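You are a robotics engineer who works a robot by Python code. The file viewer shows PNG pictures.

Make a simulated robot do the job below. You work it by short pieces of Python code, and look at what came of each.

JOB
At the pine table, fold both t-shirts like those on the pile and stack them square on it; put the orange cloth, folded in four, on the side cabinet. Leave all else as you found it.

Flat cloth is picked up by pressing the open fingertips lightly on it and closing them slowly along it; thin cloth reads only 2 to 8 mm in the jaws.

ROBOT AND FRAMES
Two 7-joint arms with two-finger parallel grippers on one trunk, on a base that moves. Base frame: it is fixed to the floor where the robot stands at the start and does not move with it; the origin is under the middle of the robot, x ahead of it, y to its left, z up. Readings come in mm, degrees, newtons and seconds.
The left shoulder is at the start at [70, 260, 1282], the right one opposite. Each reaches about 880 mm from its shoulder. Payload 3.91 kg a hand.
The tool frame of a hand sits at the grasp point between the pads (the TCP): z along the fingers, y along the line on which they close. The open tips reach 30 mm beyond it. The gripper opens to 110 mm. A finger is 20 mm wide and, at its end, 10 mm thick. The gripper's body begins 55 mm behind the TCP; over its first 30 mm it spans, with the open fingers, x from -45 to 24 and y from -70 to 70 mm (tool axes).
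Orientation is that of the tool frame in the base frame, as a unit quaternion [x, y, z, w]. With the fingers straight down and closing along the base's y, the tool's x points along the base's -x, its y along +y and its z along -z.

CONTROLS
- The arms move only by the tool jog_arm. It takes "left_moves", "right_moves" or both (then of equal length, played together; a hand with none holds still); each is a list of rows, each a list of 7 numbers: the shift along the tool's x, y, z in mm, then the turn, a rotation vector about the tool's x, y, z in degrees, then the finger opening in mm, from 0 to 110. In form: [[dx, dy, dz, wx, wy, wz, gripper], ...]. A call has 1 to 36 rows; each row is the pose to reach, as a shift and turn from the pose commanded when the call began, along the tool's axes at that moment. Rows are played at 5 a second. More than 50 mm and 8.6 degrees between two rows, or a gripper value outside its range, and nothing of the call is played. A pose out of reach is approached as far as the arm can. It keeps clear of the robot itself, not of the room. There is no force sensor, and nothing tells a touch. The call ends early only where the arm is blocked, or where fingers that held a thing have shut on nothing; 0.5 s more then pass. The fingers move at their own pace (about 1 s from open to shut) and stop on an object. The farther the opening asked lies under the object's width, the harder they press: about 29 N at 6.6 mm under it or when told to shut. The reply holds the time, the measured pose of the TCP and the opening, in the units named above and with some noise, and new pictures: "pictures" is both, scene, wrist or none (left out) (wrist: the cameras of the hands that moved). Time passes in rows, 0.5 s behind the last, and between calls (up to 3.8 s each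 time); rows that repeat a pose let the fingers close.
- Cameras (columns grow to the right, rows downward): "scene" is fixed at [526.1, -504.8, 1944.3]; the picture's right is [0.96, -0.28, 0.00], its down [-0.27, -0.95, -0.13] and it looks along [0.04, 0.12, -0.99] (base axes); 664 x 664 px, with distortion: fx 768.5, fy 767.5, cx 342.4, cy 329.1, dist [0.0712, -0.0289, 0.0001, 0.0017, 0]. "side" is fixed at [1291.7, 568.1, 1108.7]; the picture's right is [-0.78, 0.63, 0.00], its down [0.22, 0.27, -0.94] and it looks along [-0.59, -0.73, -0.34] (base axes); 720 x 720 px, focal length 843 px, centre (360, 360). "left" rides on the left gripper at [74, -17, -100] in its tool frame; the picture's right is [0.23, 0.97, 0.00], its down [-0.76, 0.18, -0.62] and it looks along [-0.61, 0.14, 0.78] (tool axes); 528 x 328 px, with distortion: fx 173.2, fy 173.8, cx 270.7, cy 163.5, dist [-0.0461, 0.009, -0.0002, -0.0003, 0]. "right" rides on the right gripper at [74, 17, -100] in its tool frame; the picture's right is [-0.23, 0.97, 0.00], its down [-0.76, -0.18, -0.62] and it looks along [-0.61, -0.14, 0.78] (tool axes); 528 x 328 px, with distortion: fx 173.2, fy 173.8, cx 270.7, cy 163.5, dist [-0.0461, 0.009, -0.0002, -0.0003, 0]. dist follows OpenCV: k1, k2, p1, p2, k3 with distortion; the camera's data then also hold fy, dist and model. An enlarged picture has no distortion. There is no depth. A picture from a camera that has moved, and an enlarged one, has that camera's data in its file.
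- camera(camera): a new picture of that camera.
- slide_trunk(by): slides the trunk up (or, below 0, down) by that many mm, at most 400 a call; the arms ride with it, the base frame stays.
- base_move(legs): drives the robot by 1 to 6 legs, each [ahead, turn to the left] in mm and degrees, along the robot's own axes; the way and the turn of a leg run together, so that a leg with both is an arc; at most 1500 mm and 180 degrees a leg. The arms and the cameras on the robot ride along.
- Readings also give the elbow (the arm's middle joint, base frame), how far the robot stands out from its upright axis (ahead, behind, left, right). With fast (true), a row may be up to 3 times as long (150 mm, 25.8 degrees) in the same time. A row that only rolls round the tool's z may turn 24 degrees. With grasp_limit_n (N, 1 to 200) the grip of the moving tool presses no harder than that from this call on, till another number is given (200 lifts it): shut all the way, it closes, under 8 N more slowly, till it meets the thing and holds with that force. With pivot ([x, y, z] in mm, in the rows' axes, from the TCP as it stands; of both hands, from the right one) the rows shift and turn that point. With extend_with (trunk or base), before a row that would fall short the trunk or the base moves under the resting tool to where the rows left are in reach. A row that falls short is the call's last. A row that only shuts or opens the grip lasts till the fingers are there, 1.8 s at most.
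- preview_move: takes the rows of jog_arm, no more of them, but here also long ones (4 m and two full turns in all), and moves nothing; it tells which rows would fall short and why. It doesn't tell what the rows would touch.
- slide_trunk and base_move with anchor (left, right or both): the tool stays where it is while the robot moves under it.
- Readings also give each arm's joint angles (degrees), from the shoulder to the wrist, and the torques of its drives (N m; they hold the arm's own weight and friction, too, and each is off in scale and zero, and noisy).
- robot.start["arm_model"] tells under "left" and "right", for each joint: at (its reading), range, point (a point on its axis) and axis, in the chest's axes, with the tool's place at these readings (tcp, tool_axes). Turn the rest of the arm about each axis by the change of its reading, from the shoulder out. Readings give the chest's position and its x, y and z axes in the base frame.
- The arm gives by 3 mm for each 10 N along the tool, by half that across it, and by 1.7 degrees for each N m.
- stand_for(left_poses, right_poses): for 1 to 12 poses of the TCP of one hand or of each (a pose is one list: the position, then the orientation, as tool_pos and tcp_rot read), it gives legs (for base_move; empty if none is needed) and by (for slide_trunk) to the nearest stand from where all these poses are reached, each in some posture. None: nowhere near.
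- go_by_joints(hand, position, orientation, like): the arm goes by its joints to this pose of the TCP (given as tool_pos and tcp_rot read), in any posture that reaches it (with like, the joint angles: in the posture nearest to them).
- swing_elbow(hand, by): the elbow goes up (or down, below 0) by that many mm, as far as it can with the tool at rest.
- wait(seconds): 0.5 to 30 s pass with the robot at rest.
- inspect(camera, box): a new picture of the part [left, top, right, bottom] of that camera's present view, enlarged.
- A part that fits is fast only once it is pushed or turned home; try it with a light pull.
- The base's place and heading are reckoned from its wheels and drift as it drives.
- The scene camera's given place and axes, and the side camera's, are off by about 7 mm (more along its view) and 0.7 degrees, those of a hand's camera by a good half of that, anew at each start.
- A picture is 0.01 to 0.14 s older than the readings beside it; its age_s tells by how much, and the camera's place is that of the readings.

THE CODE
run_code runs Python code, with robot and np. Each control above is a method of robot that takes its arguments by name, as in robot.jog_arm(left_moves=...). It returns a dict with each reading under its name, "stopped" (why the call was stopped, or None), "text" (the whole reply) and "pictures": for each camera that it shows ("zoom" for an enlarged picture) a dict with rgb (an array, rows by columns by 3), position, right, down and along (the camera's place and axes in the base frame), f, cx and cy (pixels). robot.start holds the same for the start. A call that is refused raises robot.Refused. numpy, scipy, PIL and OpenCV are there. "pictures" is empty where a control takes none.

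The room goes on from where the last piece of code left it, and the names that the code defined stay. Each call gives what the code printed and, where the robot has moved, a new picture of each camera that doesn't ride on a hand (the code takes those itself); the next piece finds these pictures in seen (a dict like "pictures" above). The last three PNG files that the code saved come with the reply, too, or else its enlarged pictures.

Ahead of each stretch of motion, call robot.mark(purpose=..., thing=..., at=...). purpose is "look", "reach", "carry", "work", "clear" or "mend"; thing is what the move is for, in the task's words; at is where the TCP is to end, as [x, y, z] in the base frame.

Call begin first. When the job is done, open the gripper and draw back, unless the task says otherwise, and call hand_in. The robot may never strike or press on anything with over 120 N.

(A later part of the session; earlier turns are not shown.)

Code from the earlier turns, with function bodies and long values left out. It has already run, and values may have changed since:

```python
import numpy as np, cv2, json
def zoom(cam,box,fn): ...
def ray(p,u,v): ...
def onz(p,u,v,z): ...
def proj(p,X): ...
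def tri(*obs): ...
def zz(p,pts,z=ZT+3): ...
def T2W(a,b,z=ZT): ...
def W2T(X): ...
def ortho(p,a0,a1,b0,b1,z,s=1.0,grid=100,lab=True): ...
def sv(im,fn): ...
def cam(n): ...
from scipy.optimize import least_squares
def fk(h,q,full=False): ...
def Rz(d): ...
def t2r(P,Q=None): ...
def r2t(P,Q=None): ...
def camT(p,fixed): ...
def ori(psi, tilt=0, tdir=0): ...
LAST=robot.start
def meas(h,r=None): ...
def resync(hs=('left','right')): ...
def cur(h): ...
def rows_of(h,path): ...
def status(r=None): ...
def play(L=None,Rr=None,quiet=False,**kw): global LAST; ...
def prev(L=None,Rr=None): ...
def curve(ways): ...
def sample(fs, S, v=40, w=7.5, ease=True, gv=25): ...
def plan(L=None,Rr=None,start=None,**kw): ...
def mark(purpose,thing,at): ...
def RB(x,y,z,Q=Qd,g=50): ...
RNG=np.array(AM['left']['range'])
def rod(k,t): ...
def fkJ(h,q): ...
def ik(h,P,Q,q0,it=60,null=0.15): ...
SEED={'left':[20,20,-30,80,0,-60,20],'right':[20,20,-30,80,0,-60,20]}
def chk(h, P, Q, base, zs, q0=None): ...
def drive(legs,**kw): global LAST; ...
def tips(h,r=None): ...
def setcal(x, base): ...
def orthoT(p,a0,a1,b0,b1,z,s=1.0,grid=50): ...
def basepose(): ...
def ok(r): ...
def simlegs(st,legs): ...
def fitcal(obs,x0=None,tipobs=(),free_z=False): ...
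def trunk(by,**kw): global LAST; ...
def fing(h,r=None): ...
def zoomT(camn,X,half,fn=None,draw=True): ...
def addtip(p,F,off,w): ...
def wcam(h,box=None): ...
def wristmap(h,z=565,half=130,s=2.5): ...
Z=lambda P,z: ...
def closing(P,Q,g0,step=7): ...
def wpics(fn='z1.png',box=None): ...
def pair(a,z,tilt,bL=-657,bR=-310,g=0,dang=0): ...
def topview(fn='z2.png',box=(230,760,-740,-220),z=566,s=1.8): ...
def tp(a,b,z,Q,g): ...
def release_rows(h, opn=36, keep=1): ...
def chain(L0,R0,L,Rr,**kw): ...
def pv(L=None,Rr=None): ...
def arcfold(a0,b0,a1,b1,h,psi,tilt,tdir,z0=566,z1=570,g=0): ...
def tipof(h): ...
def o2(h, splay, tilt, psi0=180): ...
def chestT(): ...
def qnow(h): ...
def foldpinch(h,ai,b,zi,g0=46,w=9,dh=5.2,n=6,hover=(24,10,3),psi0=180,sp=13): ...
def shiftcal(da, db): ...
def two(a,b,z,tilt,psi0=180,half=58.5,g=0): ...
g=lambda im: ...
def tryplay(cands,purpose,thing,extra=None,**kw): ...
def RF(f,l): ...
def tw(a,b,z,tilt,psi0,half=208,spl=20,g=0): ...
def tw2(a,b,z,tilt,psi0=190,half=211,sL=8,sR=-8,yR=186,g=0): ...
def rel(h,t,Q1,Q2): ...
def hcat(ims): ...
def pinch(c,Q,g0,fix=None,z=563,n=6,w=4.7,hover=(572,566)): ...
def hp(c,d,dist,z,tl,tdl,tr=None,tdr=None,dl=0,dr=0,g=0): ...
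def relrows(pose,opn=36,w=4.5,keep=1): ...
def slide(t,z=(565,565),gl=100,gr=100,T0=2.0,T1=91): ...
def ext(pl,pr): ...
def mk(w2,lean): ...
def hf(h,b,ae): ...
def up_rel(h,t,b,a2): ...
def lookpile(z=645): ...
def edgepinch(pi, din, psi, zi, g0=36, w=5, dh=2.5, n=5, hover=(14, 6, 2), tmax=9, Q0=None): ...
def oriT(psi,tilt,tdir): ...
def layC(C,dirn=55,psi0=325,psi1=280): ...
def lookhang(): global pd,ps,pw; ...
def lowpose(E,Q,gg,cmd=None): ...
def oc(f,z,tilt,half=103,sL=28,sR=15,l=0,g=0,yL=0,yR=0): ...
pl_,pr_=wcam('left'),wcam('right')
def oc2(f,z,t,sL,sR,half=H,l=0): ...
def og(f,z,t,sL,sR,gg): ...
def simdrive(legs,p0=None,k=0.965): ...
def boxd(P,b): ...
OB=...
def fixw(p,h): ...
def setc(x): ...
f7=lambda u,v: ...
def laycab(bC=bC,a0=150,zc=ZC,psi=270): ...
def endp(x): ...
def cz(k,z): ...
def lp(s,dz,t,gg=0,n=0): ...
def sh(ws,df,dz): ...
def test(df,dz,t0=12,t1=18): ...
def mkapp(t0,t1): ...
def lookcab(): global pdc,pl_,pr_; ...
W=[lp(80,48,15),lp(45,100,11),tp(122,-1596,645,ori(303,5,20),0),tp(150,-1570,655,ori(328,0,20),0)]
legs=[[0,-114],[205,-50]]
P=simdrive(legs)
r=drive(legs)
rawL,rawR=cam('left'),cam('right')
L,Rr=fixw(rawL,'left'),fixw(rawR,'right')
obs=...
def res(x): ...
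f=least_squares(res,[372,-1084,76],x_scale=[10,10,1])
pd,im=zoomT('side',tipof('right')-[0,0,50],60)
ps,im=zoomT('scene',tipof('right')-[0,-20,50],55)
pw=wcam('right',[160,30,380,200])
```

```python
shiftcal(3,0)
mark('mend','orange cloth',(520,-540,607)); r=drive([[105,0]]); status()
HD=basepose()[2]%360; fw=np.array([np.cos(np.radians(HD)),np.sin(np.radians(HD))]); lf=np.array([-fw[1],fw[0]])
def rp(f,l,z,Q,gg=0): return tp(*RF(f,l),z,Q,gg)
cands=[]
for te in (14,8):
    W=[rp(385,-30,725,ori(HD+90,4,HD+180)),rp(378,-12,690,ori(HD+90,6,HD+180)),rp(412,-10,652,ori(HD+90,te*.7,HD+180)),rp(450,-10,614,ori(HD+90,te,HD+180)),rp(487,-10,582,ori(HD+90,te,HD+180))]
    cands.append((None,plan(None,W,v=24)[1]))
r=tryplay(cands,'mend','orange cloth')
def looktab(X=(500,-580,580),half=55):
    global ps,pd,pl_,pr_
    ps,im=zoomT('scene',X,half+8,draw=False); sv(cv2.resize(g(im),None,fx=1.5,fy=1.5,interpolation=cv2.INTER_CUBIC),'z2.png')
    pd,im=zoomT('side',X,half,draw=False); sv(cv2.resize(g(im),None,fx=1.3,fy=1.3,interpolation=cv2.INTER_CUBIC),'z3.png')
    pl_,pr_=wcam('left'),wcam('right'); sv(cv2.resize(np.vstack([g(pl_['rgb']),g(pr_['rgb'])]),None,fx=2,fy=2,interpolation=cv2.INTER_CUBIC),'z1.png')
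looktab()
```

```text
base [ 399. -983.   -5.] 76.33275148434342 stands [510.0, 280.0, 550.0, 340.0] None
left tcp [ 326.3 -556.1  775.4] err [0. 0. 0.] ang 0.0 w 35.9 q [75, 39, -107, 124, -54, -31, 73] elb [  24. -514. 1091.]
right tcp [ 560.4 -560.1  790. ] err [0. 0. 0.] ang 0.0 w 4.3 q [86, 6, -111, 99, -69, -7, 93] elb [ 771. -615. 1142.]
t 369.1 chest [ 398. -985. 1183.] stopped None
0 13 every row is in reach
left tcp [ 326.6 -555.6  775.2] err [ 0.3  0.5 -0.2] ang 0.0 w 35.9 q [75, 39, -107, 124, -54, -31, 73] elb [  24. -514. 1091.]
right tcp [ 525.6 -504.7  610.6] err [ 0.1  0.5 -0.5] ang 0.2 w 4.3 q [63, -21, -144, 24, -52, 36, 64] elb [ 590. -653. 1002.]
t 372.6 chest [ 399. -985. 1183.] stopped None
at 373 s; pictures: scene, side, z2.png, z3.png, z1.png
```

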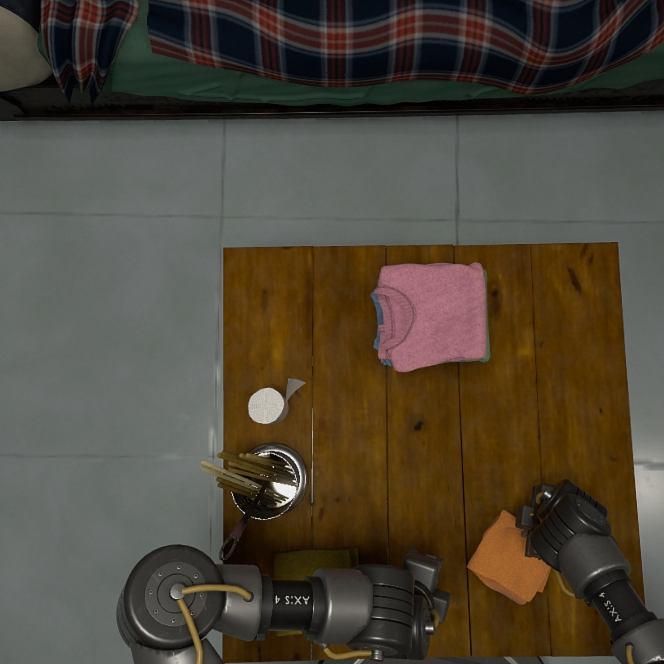

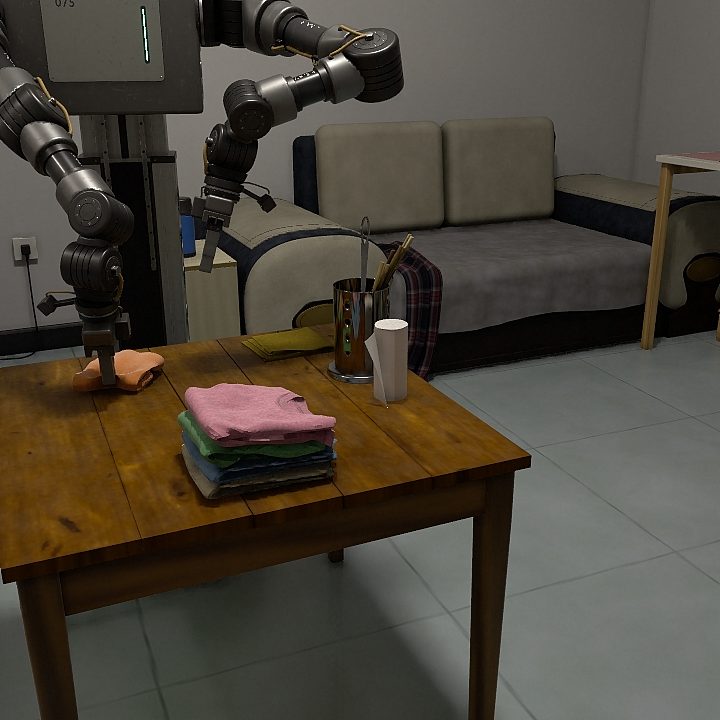

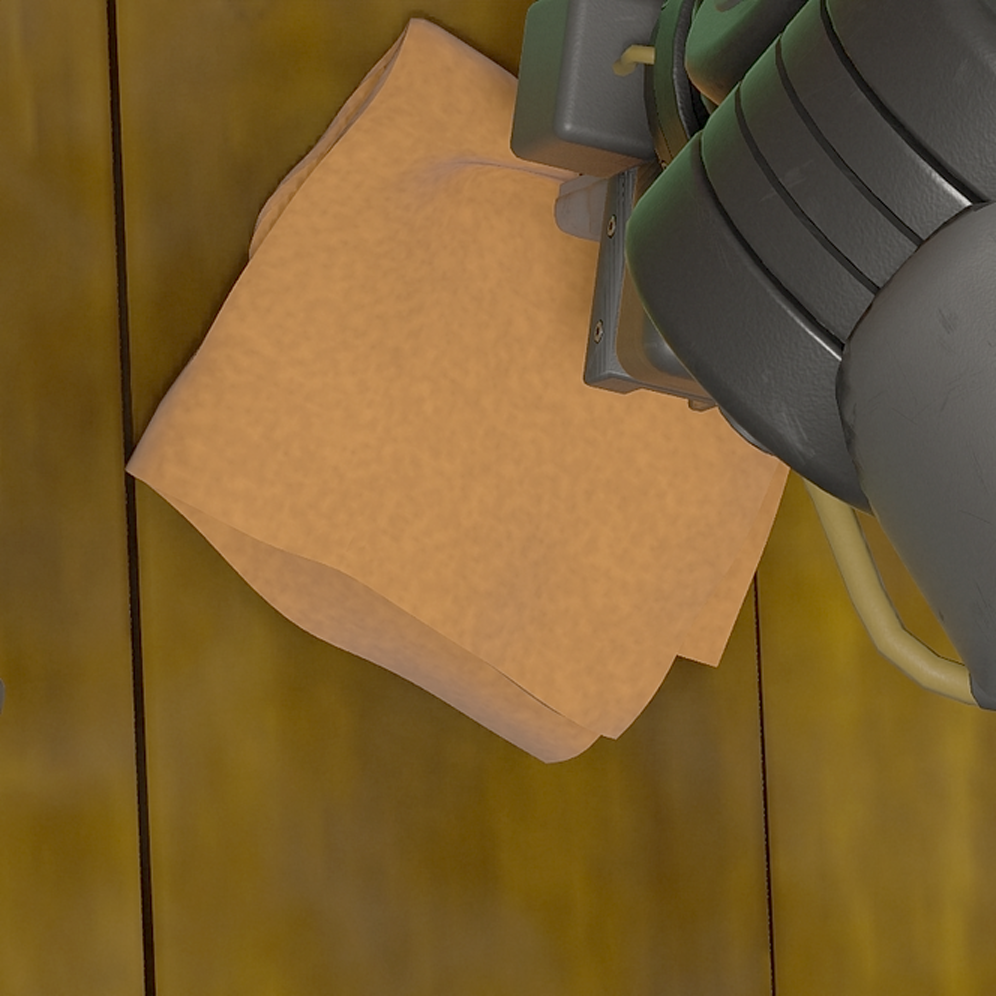

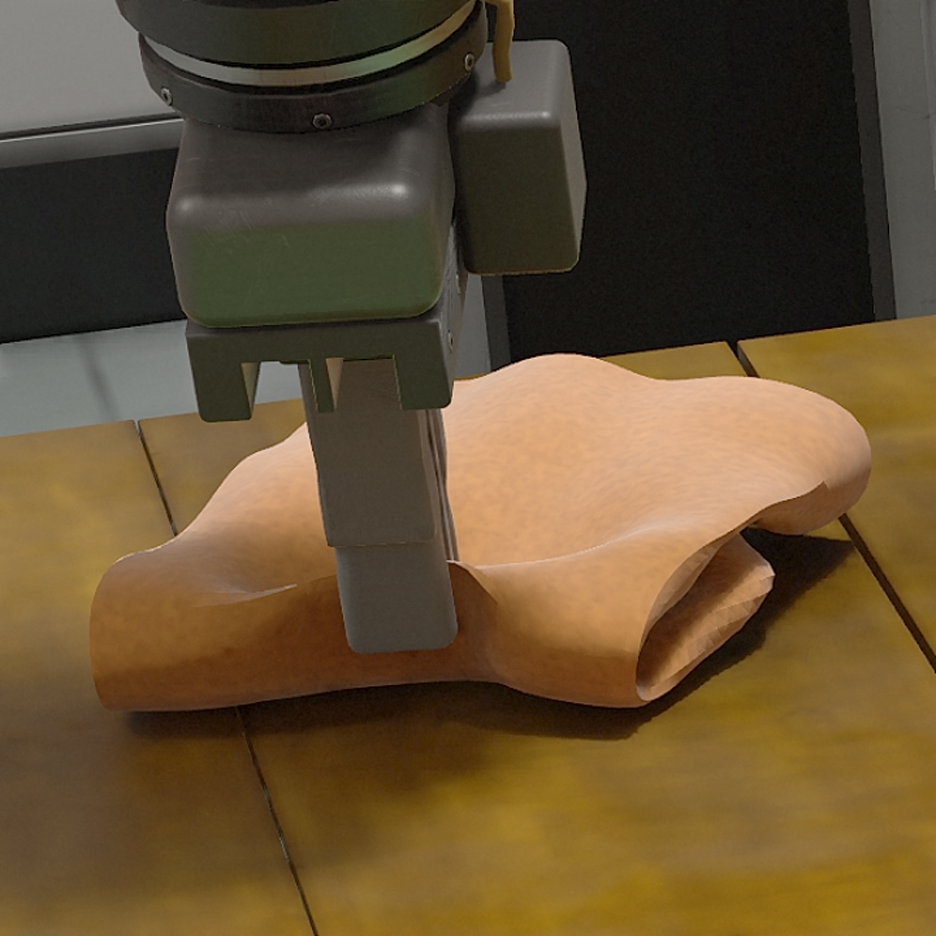

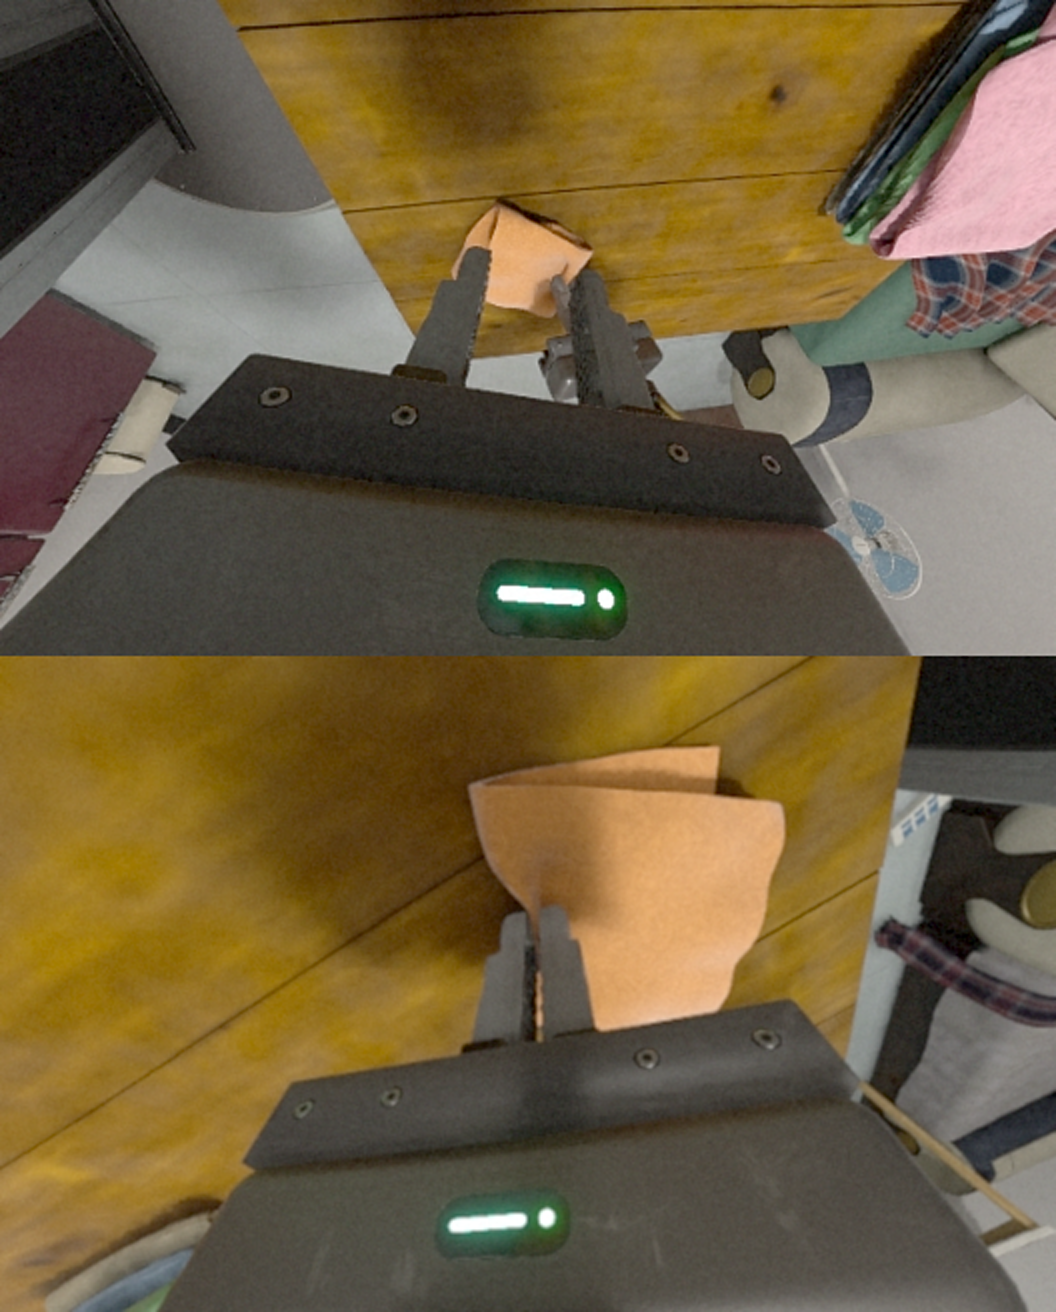

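```python
import inspect as _i
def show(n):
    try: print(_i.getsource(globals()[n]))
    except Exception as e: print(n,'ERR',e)
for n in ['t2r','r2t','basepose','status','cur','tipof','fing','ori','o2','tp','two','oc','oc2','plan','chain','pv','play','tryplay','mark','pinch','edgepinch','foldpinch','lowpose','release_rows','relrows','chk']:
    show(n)
status()
```

```text
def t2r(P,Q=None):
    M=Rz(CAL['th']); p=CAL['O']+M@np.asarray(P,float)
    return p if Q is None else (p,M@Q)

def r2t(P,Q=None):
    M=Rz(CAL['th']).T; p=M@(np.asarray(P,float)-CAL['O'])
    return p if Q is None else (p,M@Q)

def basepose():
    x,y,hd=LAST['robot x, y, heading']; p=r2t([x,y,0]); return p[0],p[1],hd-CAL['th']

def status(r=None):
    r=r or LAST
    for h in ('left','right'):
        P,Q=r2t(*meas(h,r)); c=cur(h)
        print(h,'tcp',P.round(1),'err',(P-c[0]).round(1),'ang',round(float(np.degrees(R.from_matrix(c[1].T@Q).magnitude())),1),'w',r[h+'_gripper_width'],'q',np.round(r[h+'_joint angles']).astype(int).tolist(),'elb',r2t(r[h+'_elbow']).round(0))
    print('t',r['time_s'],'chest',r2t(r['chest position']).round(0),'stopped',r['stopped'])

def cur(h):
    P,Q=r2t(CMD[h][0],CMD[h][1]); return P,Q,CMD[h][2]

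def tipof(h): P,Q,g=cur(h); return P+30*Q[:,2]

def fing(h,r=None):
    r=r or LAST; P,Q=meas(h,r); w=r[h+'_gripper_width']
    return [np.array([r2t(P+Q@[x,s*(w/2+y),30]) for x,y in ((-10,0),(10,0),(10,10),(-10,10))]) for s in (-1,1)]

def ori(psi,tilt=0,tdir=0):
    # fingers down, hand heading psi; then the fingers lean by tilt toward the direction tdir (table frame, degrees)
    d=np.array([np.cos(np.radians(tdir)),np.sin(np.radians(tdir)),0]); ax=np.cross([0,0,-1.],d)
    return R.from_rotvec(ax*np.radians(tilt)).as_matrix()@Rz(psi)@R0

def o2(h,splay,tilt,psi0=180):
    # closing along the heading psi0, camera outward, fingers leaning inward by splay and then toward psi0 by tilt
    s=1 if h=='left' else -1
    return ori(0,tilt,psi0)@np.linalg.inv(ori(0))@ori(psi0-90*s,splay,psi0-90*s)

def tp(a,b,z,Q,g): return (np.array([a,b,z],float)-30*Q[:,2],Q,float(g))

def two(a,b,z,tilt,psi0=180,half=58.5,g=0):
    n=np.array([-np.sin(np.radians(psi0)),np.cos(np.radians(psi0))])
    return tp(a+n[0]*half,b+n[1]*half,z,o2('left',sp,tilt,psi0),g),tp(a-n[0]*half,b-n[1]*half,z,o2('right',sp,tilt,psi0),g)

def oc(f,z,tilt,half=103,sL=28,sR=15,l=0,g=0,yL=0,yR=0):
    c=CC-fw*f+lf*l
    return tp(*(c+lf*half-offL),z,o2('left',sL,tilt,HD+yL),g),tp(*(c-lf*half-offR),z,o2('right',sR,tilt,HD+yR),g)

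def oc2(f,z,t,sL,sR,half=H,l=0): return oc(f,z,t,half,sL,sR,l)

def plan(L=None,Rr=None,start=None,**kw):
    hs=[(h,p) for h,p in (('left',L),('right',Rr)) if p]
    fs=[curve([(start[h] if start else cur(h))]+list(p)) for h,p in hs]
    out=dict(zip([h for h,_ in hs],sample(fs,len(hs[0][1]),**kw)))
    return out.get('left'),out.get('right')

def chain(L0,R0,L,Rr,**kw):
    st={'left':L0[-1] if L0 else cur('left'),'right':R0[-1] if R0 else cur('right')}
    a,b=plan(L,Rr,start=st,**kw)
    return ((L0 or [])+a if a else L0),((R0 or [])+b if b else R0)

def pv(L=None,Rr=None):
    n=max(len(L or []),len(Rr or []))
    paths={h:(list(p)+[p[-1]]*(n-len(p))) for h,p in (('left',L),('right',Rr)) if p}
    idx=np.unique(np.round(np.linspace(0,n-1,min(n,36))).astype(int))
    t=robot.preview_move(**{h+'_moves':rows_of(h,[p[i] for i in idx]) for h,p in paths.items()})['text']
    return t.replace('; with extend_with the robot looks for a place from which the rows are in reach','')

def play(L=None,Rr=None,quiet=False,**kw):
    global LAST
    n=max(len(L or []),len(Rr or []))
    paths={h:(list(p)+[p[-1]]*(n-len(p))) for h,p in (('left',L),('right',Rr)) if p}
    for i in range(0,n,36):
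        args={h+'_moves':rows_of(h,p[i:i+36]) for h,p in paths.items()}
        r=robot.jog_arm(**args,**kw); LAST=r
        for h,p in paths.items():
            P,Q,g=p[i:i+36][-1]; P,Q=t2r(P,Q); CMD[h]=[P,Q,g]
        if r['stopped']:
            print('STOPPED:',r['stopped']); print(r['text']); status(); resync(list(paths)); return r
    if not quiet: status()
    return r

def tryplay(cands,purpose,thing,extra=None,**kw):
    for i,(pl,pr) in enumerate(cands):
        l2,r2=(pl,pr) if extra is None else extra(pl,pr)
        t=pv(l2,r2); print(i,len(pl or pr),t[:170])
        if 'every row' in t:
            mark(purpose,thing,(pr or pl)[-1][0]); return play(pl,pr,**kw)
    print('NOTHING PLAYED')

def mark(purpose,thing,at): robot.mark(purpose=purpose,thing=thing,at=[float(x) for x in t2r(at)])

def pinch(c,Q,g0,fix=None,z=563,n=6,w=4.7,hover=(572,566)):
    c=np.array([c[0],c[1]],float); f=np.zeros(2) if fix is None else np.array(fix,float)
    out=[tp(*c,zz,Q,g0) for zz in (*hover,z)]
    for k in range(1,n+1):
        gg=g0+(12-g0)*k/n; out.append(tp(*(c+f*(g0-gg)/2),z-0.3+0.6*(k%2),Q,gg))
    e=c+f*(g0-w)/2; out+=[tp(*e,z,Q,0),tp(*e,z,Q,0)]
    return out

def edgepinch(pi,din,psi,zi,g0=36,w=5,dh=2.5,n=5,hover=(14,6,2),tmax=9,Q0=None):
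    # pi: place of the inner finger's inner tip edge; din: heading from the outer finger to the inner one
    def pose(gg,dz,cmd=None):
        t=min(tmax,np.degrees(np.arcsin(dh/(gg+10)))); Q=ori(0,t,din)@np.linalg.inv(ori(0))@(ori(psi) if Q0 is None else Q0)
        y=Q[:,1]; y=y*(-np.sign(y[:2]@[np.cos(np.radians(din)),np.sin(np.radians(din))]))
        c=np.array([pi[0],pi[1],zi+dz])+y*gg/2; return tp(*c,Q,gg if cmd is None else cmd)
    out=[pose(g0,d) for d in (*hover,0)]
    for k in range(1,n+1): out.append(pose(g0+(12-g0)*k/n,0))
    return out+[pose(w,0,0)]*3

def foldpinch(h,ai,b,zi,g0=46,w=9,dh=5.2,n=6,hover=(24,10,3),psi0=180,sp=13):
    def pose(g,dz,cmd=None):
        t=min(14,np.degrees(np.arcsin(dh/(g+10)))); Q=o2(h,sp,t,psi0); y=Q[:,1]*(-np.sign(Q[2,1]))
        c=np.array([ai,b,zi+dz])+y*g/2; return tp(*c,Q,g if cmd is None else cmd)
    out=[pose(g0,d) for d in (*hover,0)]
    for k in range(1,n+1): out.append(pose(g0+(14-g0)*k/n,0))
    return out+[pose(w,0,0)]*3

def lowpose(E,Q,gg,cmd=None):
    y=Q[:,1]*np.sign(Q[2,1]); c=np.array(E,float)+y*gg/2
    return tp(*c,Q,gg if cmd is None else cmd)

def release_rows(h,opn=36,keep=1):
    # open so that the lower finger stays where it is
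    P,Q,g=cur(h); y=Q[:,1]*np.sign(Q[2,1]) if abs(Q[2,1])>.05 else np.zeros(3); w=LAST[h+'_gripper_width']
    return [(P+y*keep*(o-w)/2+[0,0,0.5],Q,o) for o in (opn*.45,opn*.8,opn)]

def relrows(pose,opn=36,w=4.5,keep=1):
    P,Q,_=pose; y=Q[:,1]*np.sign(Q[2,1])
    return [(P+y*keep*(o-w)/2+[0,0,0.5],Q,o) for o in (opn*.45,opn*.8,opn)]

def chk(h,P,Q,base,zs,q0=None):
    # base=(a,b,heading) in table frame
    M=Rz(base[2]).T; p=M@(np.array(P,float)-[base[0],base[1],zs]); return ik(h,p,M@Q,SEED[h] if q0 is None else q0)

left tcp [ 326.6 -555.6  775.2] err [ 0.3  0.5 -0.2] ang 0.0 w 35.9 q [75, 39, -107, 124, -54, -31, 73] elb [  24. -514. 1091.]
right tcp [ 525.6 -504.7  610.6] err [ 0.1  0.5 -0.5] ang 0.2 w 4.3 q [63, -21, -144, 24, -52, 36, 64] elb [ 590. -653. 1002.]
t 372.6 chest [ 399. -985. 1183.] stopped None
at 373 s; pictures: none, as the robot has not moved
```

```python
looktab((500,-560,580),55)
```

```text
at 373 s; pictures: z2.png, z3.png, z1.png
```

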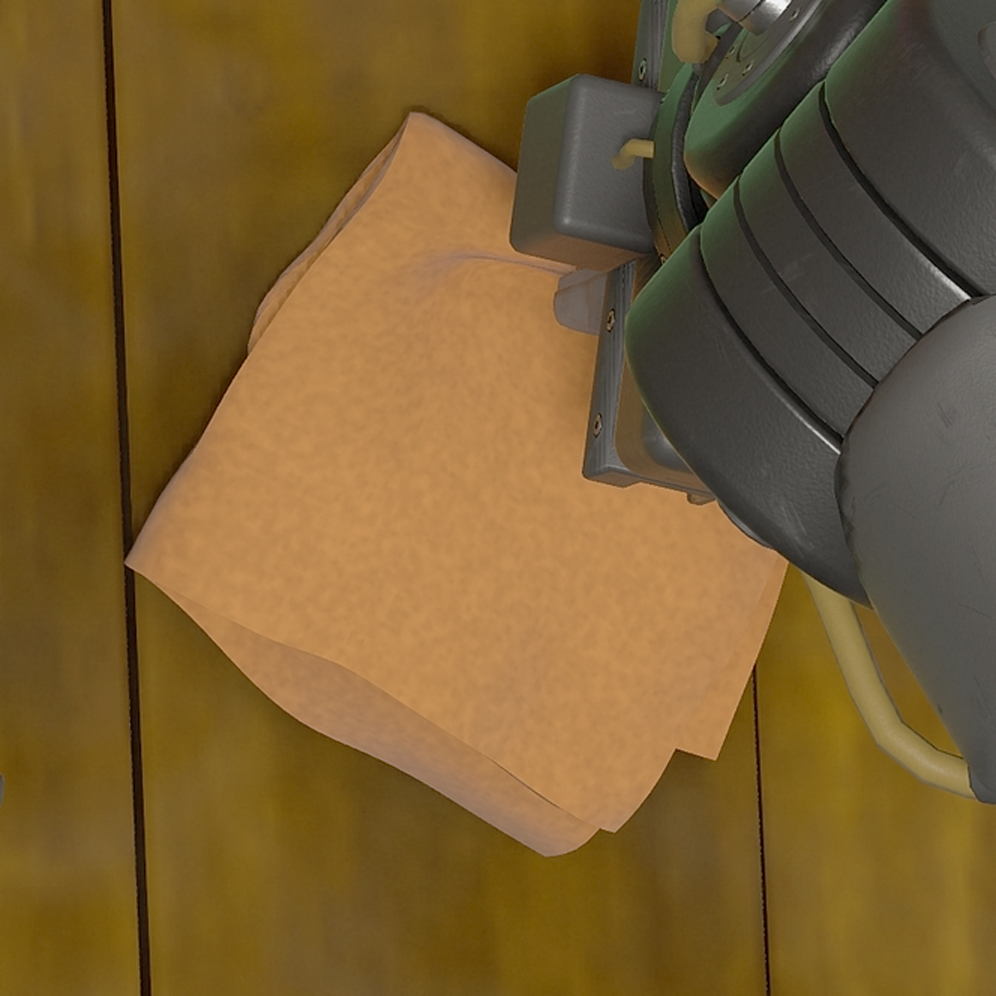

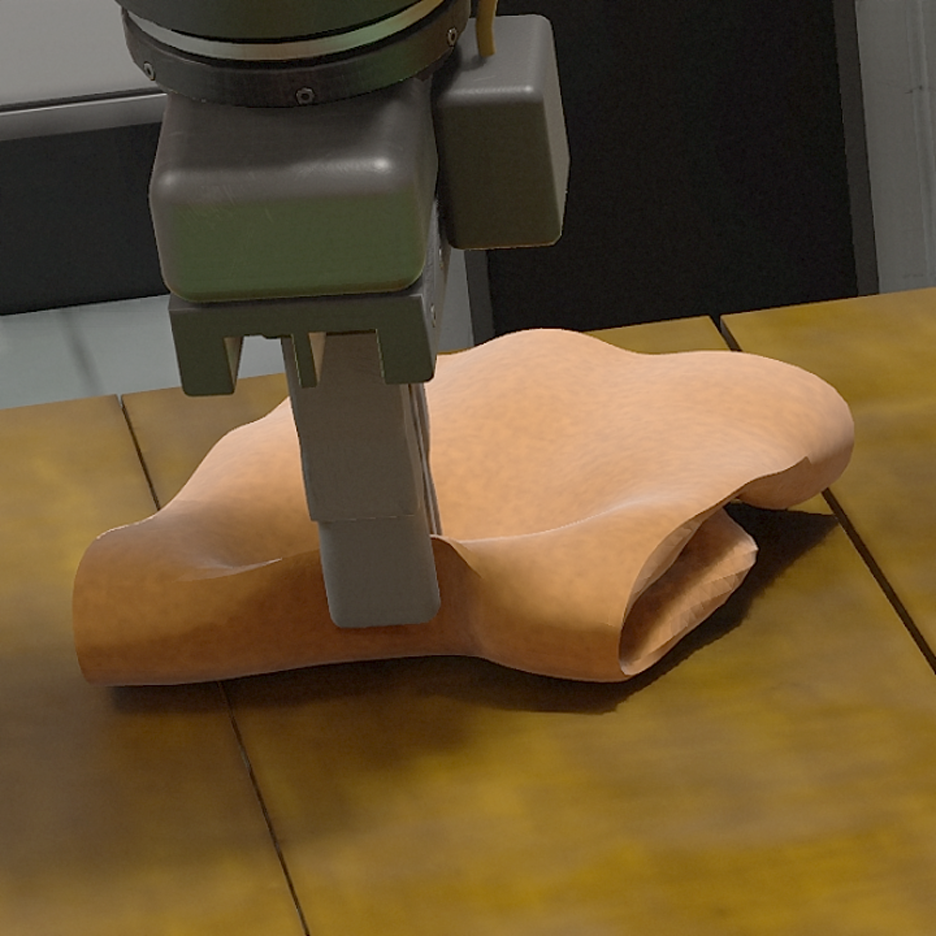

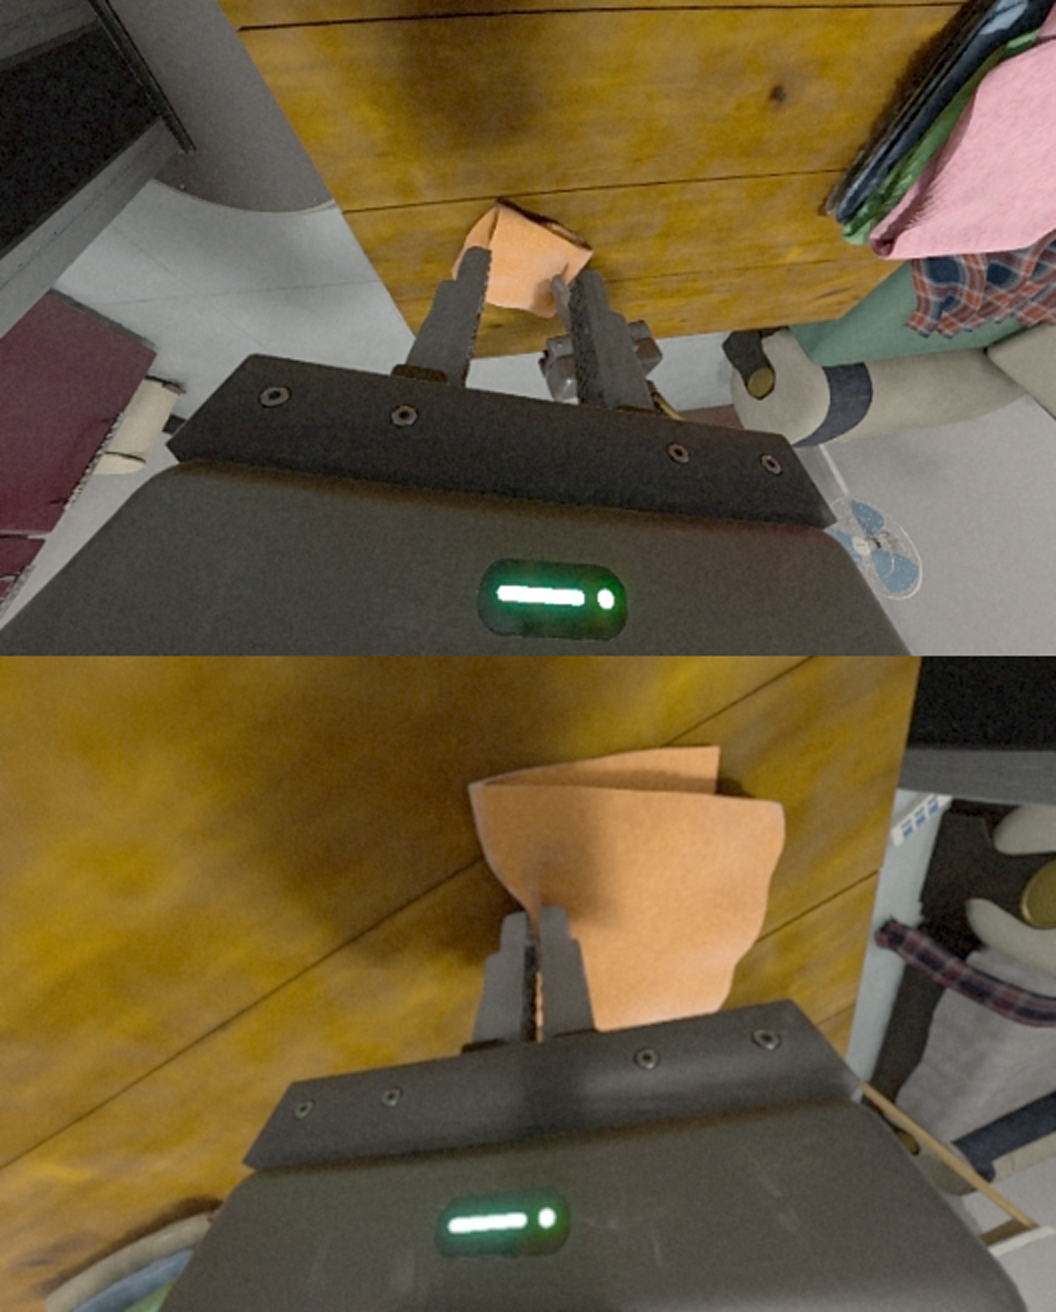

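```python
print('A',tri((ps,616/1.5,832/1.5),(pr_,783/2,(806-656)/2)))
print('B',tri((ps,717/1.5,758/1.5),(pr_,718/2,(747-656)/2)), onz(ps,717/1.5,758/1.5,567))
print('SWloop',tri((ps,127/1.5,565/1.5),(pl_,500/2,201/2)))
for h in ('left','right'):
    print(h,[ (j['range']) for j in robot.start['arm_model'][h]['joints']] if 'joints' in robot.start['arm_model'][h] else robot.start['arm_model'][h].keys())
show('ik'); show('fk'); print(SEED)
p=wcam('right',[300,20,440,160]); sv(cv2.resize(g(p['rgb']),None,fx=2.5,fy=2.5,interpolation=cv2.INTER_CUBIC),'z1.png')
p2=wcam('left',[210,85,310,170]); sv(cv2.resize(g(p2['rgb']),None,fx=2.2,fy=2.2,interpolation=cv2.INTER_CUBIC),'z2.png')
print(p['rgb'].shape,p2['rgb'].shape, LAST.keys())
```

```text
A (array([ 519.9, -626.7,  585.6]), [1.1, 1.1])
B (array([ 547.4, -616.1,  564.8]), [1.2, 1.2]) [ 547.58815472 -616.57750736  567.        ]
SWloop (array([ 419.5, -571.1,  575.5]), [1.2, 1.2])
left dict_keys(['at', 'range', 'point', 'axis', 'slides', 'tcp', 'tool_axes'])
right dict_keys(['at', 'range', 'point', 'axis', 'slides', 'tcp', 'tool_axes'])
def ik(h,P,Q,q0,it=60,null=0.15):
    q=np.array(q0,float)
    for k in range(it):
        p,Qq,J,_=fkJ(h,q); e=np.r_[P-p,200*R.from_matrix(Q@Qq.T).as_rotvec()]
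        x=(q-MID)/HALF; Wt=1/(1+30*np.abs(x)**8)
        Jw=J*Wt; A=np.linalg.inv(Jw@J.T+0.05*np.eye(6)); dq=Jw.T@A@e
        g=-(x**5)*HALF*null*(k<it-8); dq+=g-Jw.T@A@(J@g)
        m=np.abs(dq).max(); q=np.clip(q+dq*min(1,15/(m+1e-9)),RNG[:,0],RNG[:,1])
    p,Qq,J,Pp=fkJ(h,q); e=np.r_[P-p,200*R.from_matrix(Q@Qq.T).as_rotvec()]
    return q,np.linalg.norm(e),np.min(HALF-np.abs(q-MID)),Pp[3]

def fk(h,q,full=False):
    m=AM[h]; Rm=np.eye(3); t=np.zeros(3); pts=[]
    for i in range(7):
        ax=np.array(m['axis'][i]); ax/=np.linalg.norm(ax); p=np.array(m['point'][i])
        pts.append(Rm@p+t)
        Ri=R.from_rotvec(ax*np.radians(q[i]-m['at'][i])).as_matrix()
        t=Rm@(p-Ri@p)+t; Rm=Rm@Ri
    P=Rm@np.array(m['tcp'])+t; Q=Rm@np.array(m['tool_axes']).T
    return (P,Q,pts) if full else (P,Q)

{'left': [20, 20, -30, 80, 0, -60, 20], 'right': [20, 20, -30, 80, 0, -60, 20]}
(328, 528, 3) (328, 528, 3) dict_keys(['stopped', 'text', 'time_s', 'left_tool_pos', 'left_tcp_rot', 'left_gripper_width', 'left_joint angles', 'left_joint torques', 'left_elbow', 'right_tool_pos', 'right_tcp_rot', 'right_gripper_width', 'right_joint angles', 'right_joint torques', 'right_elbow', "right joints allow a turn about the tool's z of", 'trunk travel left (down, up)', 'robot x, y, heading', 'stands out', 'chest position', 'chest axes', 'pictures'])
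at 373 s; pictures: z1.png, z2.png
```

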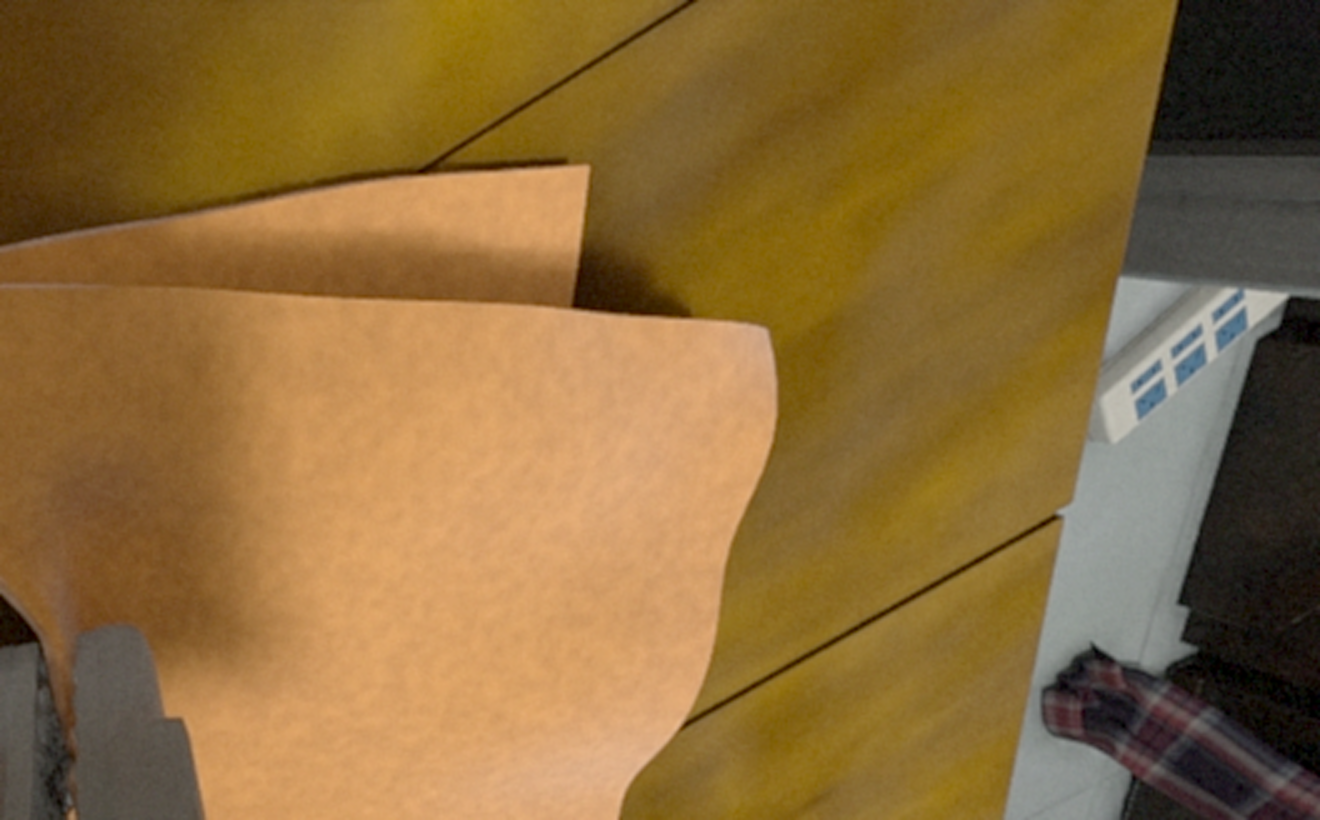

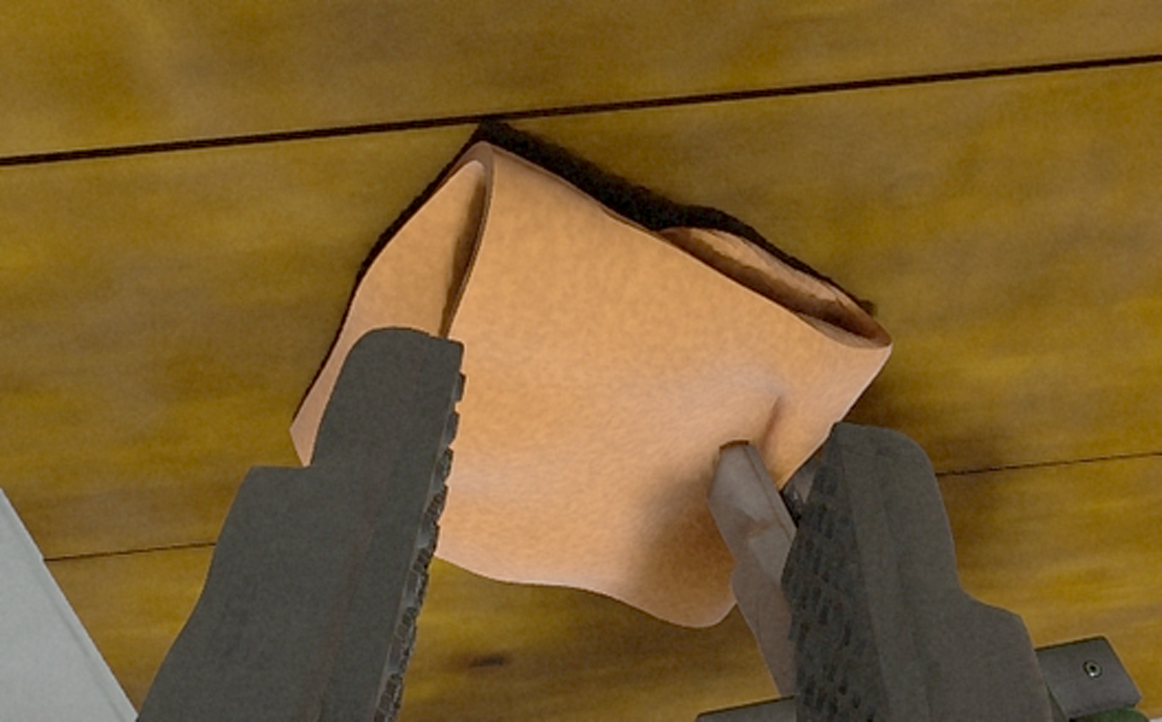

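```python
print(RNG, LAST['trunk travel left (down, up)'], LAST['stands out'], basepose())
def bestik(h,P,Q,base,zs,seeds=None):
    out=[]
    for s in (seeds or [SEED[h],LAST[h+'_joint angles'],[60,0,-120,40,-50,30,60],[30,30,-60,90,60,-40,-40],[60,30,-100,100,-120,30,120]]):
        q,e,m,el=chk(h,P,Q,base,zs,s)
        if e<1.5: out.append((m,q))
    if not out: return None
    m,q=max(out,key=lambda x:x[0]); return round(m),np.round(q).astype(int).tolist()
B0=basepose()
print('check',chk('left',*cur('left')[:2],B0,1183,LAST['left_joint angles'])[:2])
for psi in (130,100,72,40,0,-40,-70,-90,-110):
    print('left',psi,[bestik('left',*tp(510,-612,z,ori(psi),0)[:2],B0,1183) for z in (570,750)])
for psi in (60,72,90,120,166,220,252,270):
    print('right',psi,[bestik('right',*tp(545,-602,z,ori(psi),0)[:2],B0,1183) for z in (566,800)])
```

```text
[[ -66.  170.]
 [ -23.  147.]
 [-147.  147.]
 [   2.  144.]
 [ -84.   84.]
 [-115.  115.]
 [-172.  172.]] [-697.0, 243.0] [600.0, 280.0, 550.0, 330.0] (np.float64(398.95053084109236), np.float64(-983.1006825292558), np.float64(76.33275148434342))
check (array([ 68.45308758,  40.10779774, -97.54820869, 124.51976769,
       -61.20724749, -32.11168181,  72.01062886]), np.float64(8.456783249085463e-12))
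left 130 [(15, [10, -8, -41, 77, 0, -90, 96]), None]
left 100 [(15, [10, -8, -39, 77, -10, -90, 74]), None]
left 72 [(15, [17, -8, -35, 70, -56, -87, 88]), None]
left 40 [(15, [50, -4, -96, 66, -69, -35, 119]), (9, [80, -5, -107, 99, -75, -12, 157])]
left 0 [(17, [52, -4, -100, 66, -67, -32, 81]), (15, [84, -6, -113, 100, -69, -9, 119])]
left -40 [(17, [52, -4, -100, 67, -67, -31, 42]), (15, [84, -6, -113, 100, -69, -9, 79])]
left -70 [(17, [52, -4, -100, 67, -67, -31, 12]), (15, [84, -6, -113, 100, -69, -9, 49])]
left -90 [(17, [52, -4, -100, 67, -67, -31, -8]), (15, [84, -6, -113, 100, -69, -9, 29])]
left -110 [(17, [52, -4, -100, 67, -67, -31, -28]), (15, [84, -6, -113, 100, -69, -9, 9])]
right 60 [(19, [7, -4, -32, 83, 2, -91, 46]), None]
right 72 [(19, [7, -4, -31, 83, -3, -91, 39]), None]
right 90 [(19, [7, -4, -29, 82, -14, -91, 29]), None]
right 120 [(19, [11, -4, -23, 78, -49, -89, 29]), (13, [90, 6, -110, 112, -71, -7, 151])]
right 166 [(19, [53, 6, -100, 74, -65, -31, 65]), (16, [93, 5, -113, 112, -68, -6, 106])]
right 220 [(19, [53, 6, -100, 74, -65, -31, 11]), (16, [93, 5, -113, 112, -68, -6, 52])]
right 252 [(19, [53, 6, -100, 74, -65, -31, -21]), (16, [93, 5, -113, 112, -68, -6, 20])]
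right 270 [(19, [53, 6, -100, 74, -65, -31, -39]), (16, [93, 5, -113, 112, -68, -6, 2])]
at 373 s; pictures: none, as the robot has not moved
```

```python
def track(h,poses,base,zs,q0):
    q=np.array(q0,float); ms=[];qs=[]
    for P,Q,_ in poses:
        q,e,m,el=chk(h,P,Q,base,zs,q); ms.append(m if e<1.5 else -e); qs.append(q)
    return np.array(ms),np.array(qs)
def f1poses(aL,sgn,bc=-620,sL=0,sR=0):
    # hand line N-S; lower edge lands at aL, hands travel in direction sgn (east=+1)
    Ls=[];Rs=[]
    for f,z,t in [(0,830,0),(38,790,0),(92,735,15),(136,674,15),(120,636,10),(86,606,0),(54,587,20),(38,576,30)]:
        td=180 if sgn>0 else 0
        QL=ori(0,t,td)@np.linalg.inv(ori(0))@ori(-90,sL,-90); QR=ori(0,t,td)@np.linalg.inv(ori(0))@ori(270,sR,90)
        Ls.append(tp(aL+sgn*f,bc+112.5,z,QL,0)); Rs.append(tp(aL+sgn*f,bc-112.5,z,QR,0))
    return Ls,Rs
def f2poses(ac,s=20,half=47):
    Ls=[];Rs=[]
    for b,z,t in [(-515,566,0),(-540,630,0),(-600,680,0),(-680,650,0),(-730,580,15),(-735,575,30)]:
        Ls.append(tp(ac-half,b,z,o2('left',s,t,90),0)); Rs.append(tp(ac+half,b,z,o2('right',s,t,90),0))
    return Ls,Rs
qL0=[52,-4,-100,67,-67,-31,-8]; qR0=[53,6,-100,74,-65,-31,-39]
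for d,t in [(-40,-8),(-70,-8),(-70,-12),(-100,-10)]:
    pts=simdrive([[d,t]]); Bp=tuple(pts[-1])
    for ac in (520,560):
        for zs in (1130,):
            o=[]
            for sgn in (1,-1):
                Ls,Rs=f1poses(ac-sgn*87,sgn)
                o.append((track('left',Ls,Bp,zs,qL0)[0].min().round(),track('right',Rs,Bp,zs,qR0)[0].min().round()))
            Ls,Rs=f2poses(ac)
            print('   ac',ac,zs,'f1',[(int(a),int(b)) for a,b in o],'f2',track('left',Ls,Bp,zs,qL0)[0].round(),track('right',Rs,Bp,zs,qR0)[0].round())
```

```text
leg -40 -8 -> 387 -1021 68.6
   ac 520 1130 f1 [(-21, 5), (15, -9)] f2 [30. 27. 23. 22. 30. 24.] [18. 23. 23. 23. 32. 31.]
   ac 560 1130 f1 [(-74, 11), (7, 1)] f2 [30. 26. 23. 22. 35. 26.] [21. 23. 23. 23. 33. 31.]
  leg -70 -8 -> 378 -1050 68.6
   ac 520 1130 f1 [(-39, 8), (12, -3)] f2 [30. 27. 24. 23. 33. 29.] [ 8. 22. 23. 23. 32. 34.]
   ac 560 1130 f1 [(-79, 13), (2, 2)] f2 [30. 27. 24. 23. 36. 30.] [11. 22. 23. 24. 33. 35.]
  leg -70 -12 -> 376 -1049 64.8
   ac 520 1130 f1 [(-28, 5), (14, -13)] f2 [31. 27. 24. 23. 30. 26.] [-2. 17. 23. 23. 31. 36.]
   ac 560 1130 f1 [(-48, 11), (10, 1)] f2 [30. 27. 24. 23. 36. 28.] [-2. 20. 22. 23. 32. 37.]
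  leg -100 -10 -> 367 -1078 66.7
   ac 520 1130 f1 [(-59, 8), (11, -3)] f2 [30. 27. 25. 24. 35. 32.] [-22.  13.  22.  23.  31.  39.]
   ac 560 1130 f1 [(-80, 13), (-7, 2)] f2 [30. 27. 24. 24. 33. 33.] [-24.  15.  22.  23.  32.  40.]
at 373 s; pictures: none, as the robot has not moved
```

```python
import itertools,io,contextlib
def simq(legs,p0=None):
    with contextlib.redirect_stdout(io.StringIO()): return simdrive(legs,p0)
Bp=tuple(simq([[-40,-8]])[-1])
for sgn,ac in ((-1,560),(-1,590),(1,500)):
  for zs in (1130,1190):
    Ls,Rs=f1poses(ac-sgn*87,sgn)
    mL,qL=track('left',Ls,Bp,zs,qL0); mR,qR=track('right',Rs,Bp,zs,qR0)
    print(sgn,ac,zs,'L',mL.round(),'R',mR.round())
    print('   ',qL[mL.argmin()].round(),qR[mR.argmin()].round())
```

```text
-1 560 1130 L [ 7. 14. 22. 23. 21. 16. 29. 33.] R [ 9. 12.  8.  3.  9. 14.  6.  1.]
    [ 100.  -16. -116.   55.  -71.   24.    4.] [  68.  -18. -135.   87.  -83.  -19.    6.]
-1 560 1190 L [ 6. 13. 23. 25. 23. 16. 25. 27.] R [13. 15.  8.  4.  9. 16.  6.  1.]
    [  91.  -17. -115.   49.  -72.   17.   -0.] [  57.  -15. -131.   71.  -83.  -28.   -7.]
-1 590 1130 L [-9.  8. 22. 23. 21. 12. 25. 28.] R [ 9. 12. 11.  6. 10. 15.  6.  2.]
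    [  98.  -23. -121.   41.  -72.   31.   -1.] [  69.  -14. -135.   90.  -82.  -21.    5.]
-1 590 1190 L [-21.   7.  23.  25.  23.  11.  19.  21.] R [14. 15.  9.  7. 10. 16.  7.  2.]
    [  91.  -23. -122.   36.  -70.   26.   -3.] [  58.  -11. -131.   74.  -82.  -30.   -8.]
1 500 1130 L [15. 16. 10.  6. 11. 17.  7. -7.] R [ 3.  7. 20. 20. 18. 13. 23. 28.]
    [  63.  -23. -140.   17.  -81.   16.  -19.] [ 104.  -20. -102.  117.  -69.    4.   25.]
1 500 1190 L [16. 16.  9. -8.  9. 19. 15. 12.] R [ 2.  7. 20. 21. 20. 14. 26. 31.]
    [  69.  -23. -126.   20.  -76.   13.  -18.] [  93.  -21. -107.  112.  -72.   -4.   21.]
at 373 s; pictures: none, as the robot has not moved
```

```python
import time; t0=time.time()
res=[]
for d,t in [(-40,-16),(-70,-16),(-40,-22),(-70,-22),(-100,-22),(-70,-28)]:
    Bp=tuple(simq([[d,t]])[-1]); 
    acen=Bp[0]+(-620-Bp[1])/np.tan(np.radians(Bp[2]))
    for sgn in (-1,1):
      for da in (-25,0,25):
        ac=acen+da+sgn*19
        if ac>625: continue
        Ls,Rs=f1poses(ac-sgn*87,sgn); ii=[0,3,7]
        mL=track('left',[Ls[i] for i in ii],Bp,1150,qL0)[0]; mR=track('right',[Rs[i] for i in ii],Bp,1150,qR0)[0]
        res.append((min(mL.min(),mR.min()),d,t,sgn,round(ac),mL.round(),mR.round()))
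for r_ in sorted(res,key=lambda x:-x[0])[:14]: print(r_)
print(time.time()-t0)
```

```text
(np.float64(2.3866353051279248), -70, -22, -1, 624, array([11., 24., 37.]), array([17.,  4.,  2.]))
(np.float64(1.7306499138508684), -70, -16, -1, 593, array([ 8., 24., 34.]), array([17.,  4.,  2.]))
(np.float64(1.6462499703428506), -40, -16, -1, 613, array([ 8., 24., 33.]), array([16.,  5.,  2.]))
(np.float64(1.1484808202694268), -40, -22, -1, 617, array([14., 24., 40.]), array([17.,  2.,  1.]))
(np.float64(0.6954735952282505), -40, -16, -1, 588, array([14., 24., 37.]), array([17.,  2.,  1.]))
(np.float64(0.6212225978810295), -70, -16, -1, 568, array([13., 24., 38.]), array([17.,  1.,  1.]))
(np.float64(-4.339268951423831), -40, -16, -1, 563, array([15., 24., 41.]), array([17., -4.,  0.]))
(np.float64(-4.987671417181935), -70, -16, -1, 618, array([-5., 24., 29.]), array([16.,  7.,  3.]))
(np.float64(-50.7464147748719), -40, -16, 1, 601, array([ 16., -30., -51.]), array([12., 21., 28.]))
(np.float64(-77.02996426346115), -70, -16, 1, 606, array([ 15., -49., -77.]), array([14., 21., 28.]))
0.8524062633514404
at 373 s; pictures: none, as the robot has not moved
```

```python
def lean(Q,t,td): return ori(0,t,td)@np.linalg.inv(ori(0))@Q
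def f1poses(aL,sgn,bc=-620,sL=0,sR=0,out=0.5):
    Ls=[];Rs=[]
    for f,z,t in [(0,830,0),(38,790,0),(92,735,-4),(136,674,-6),(120,636,0),(86,606,12),(54,587,24),(38,576,30)]:
        e=t*sgn   # lean of the fingers toward east
        QL=lean(ori(-90,sL,-90),e*(1 if e>0 else out),0); QR=lean(ori(270,sR,90),e*(out if e>0 else 1),0)
        Ls.append(tp(aL+sgn*f,bc+112.5,z,QL,0)); Rs.append(tp(aL+sgn*f,bc-112.5,z,QR,0))
    return Ls,Rs
res=[]
for d,t in [(0,-8),(-40,0),(-40,-8),(-70,-8),(-40,-16),(-70,-16),(-40,-22),(-70,-22),(-100,-16)]:
    Bp=tuple(simq([[d,t]])[-1]); 
    acen=Bp[0]+(-620-Bp[1])/np.tan(np.radians(Bp[2]))
    for sgn in (-1,1):
      for da in (-75,-50,-25,0,25):
        ac=acen+da+sgn*19
        if ac>625: continue
        Ls,Rs=f1poses(ac-sgn*87,sgn); ii=[0,3,7]
        mL=track('left',[Ls[i] for i in ii],Bp,1150,qL0)[0]; mR=track('right',[Rs[i] for i in ii],Bp,1150,qR0)[0]
        res.append((round(min(mL.min(),mR.min())),d,t,sgn,round(ac),mL.round(),mR.round()))
for r_ in sorted(res,key=lambda x:-x[0])[:16]: print(r_)
```

```text
(6, -40, -8, -1, 500, array([15., 19.,  8.]), array([12.,  6., 30.]))
(6, -40, -16, 1, 601, array([16., 10., 41.]), array([12., 18.,  6.]))
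(6, -70, -22, 1, 612, array([15., 13., 43.]), array([11., 18.,  6.]))
(5, 0, -8, 1, 585, array([17.,  6., 39.]), array([10., 16.,  5.]))
(5, -40, -8, 1, 563, array([16.,  5., 39.]), array([11., 17.,  6.]))
(5, -70, -8, -1, 477, array([15., 20.,  9.]), array([18.,  5., 29.]))
(5, -70, -8, 1, 540, array([16.,  5., 38.]), array([10., 18.,  5.]))
(5, -70, -16, 1, 581, array([15., 10., 41.]), array([10., 18.,  5.]))
(4, 0, -8, 1, 560, array([16., 11., 40.]), array([ 7., 16.,  4.]))
(4, -40, 0, -1, 468, array([13., 19.,  4.]), array([ 6.,  6., 32.]))
(4, -40, 0, 1, 506, array([16.,  6., 36.]), array([ 8., 16.,  4.]))
(4, -40, -8, -1, 525, array([14., 19.,  4.]), array([11.,  9., 30.]))
(4, -40, -16, 1, 576, array([15., 14., 42.]), array([ 8., 17.,  4.]))
(4, -40, -22, 1, 605, array([15., 14., 44.]), array([ 8., 18.,  4.]))
(3, 0, -8, -1, 522, array([16., 19.,  7.]), array([ 3.,  6., 30.]))
(3, -40, 0, -1, 443, array([15., 19.,  8.]), array([ 8.,  3., 32.]))
at 373 s; pictures: none, as the robot has not moved
```

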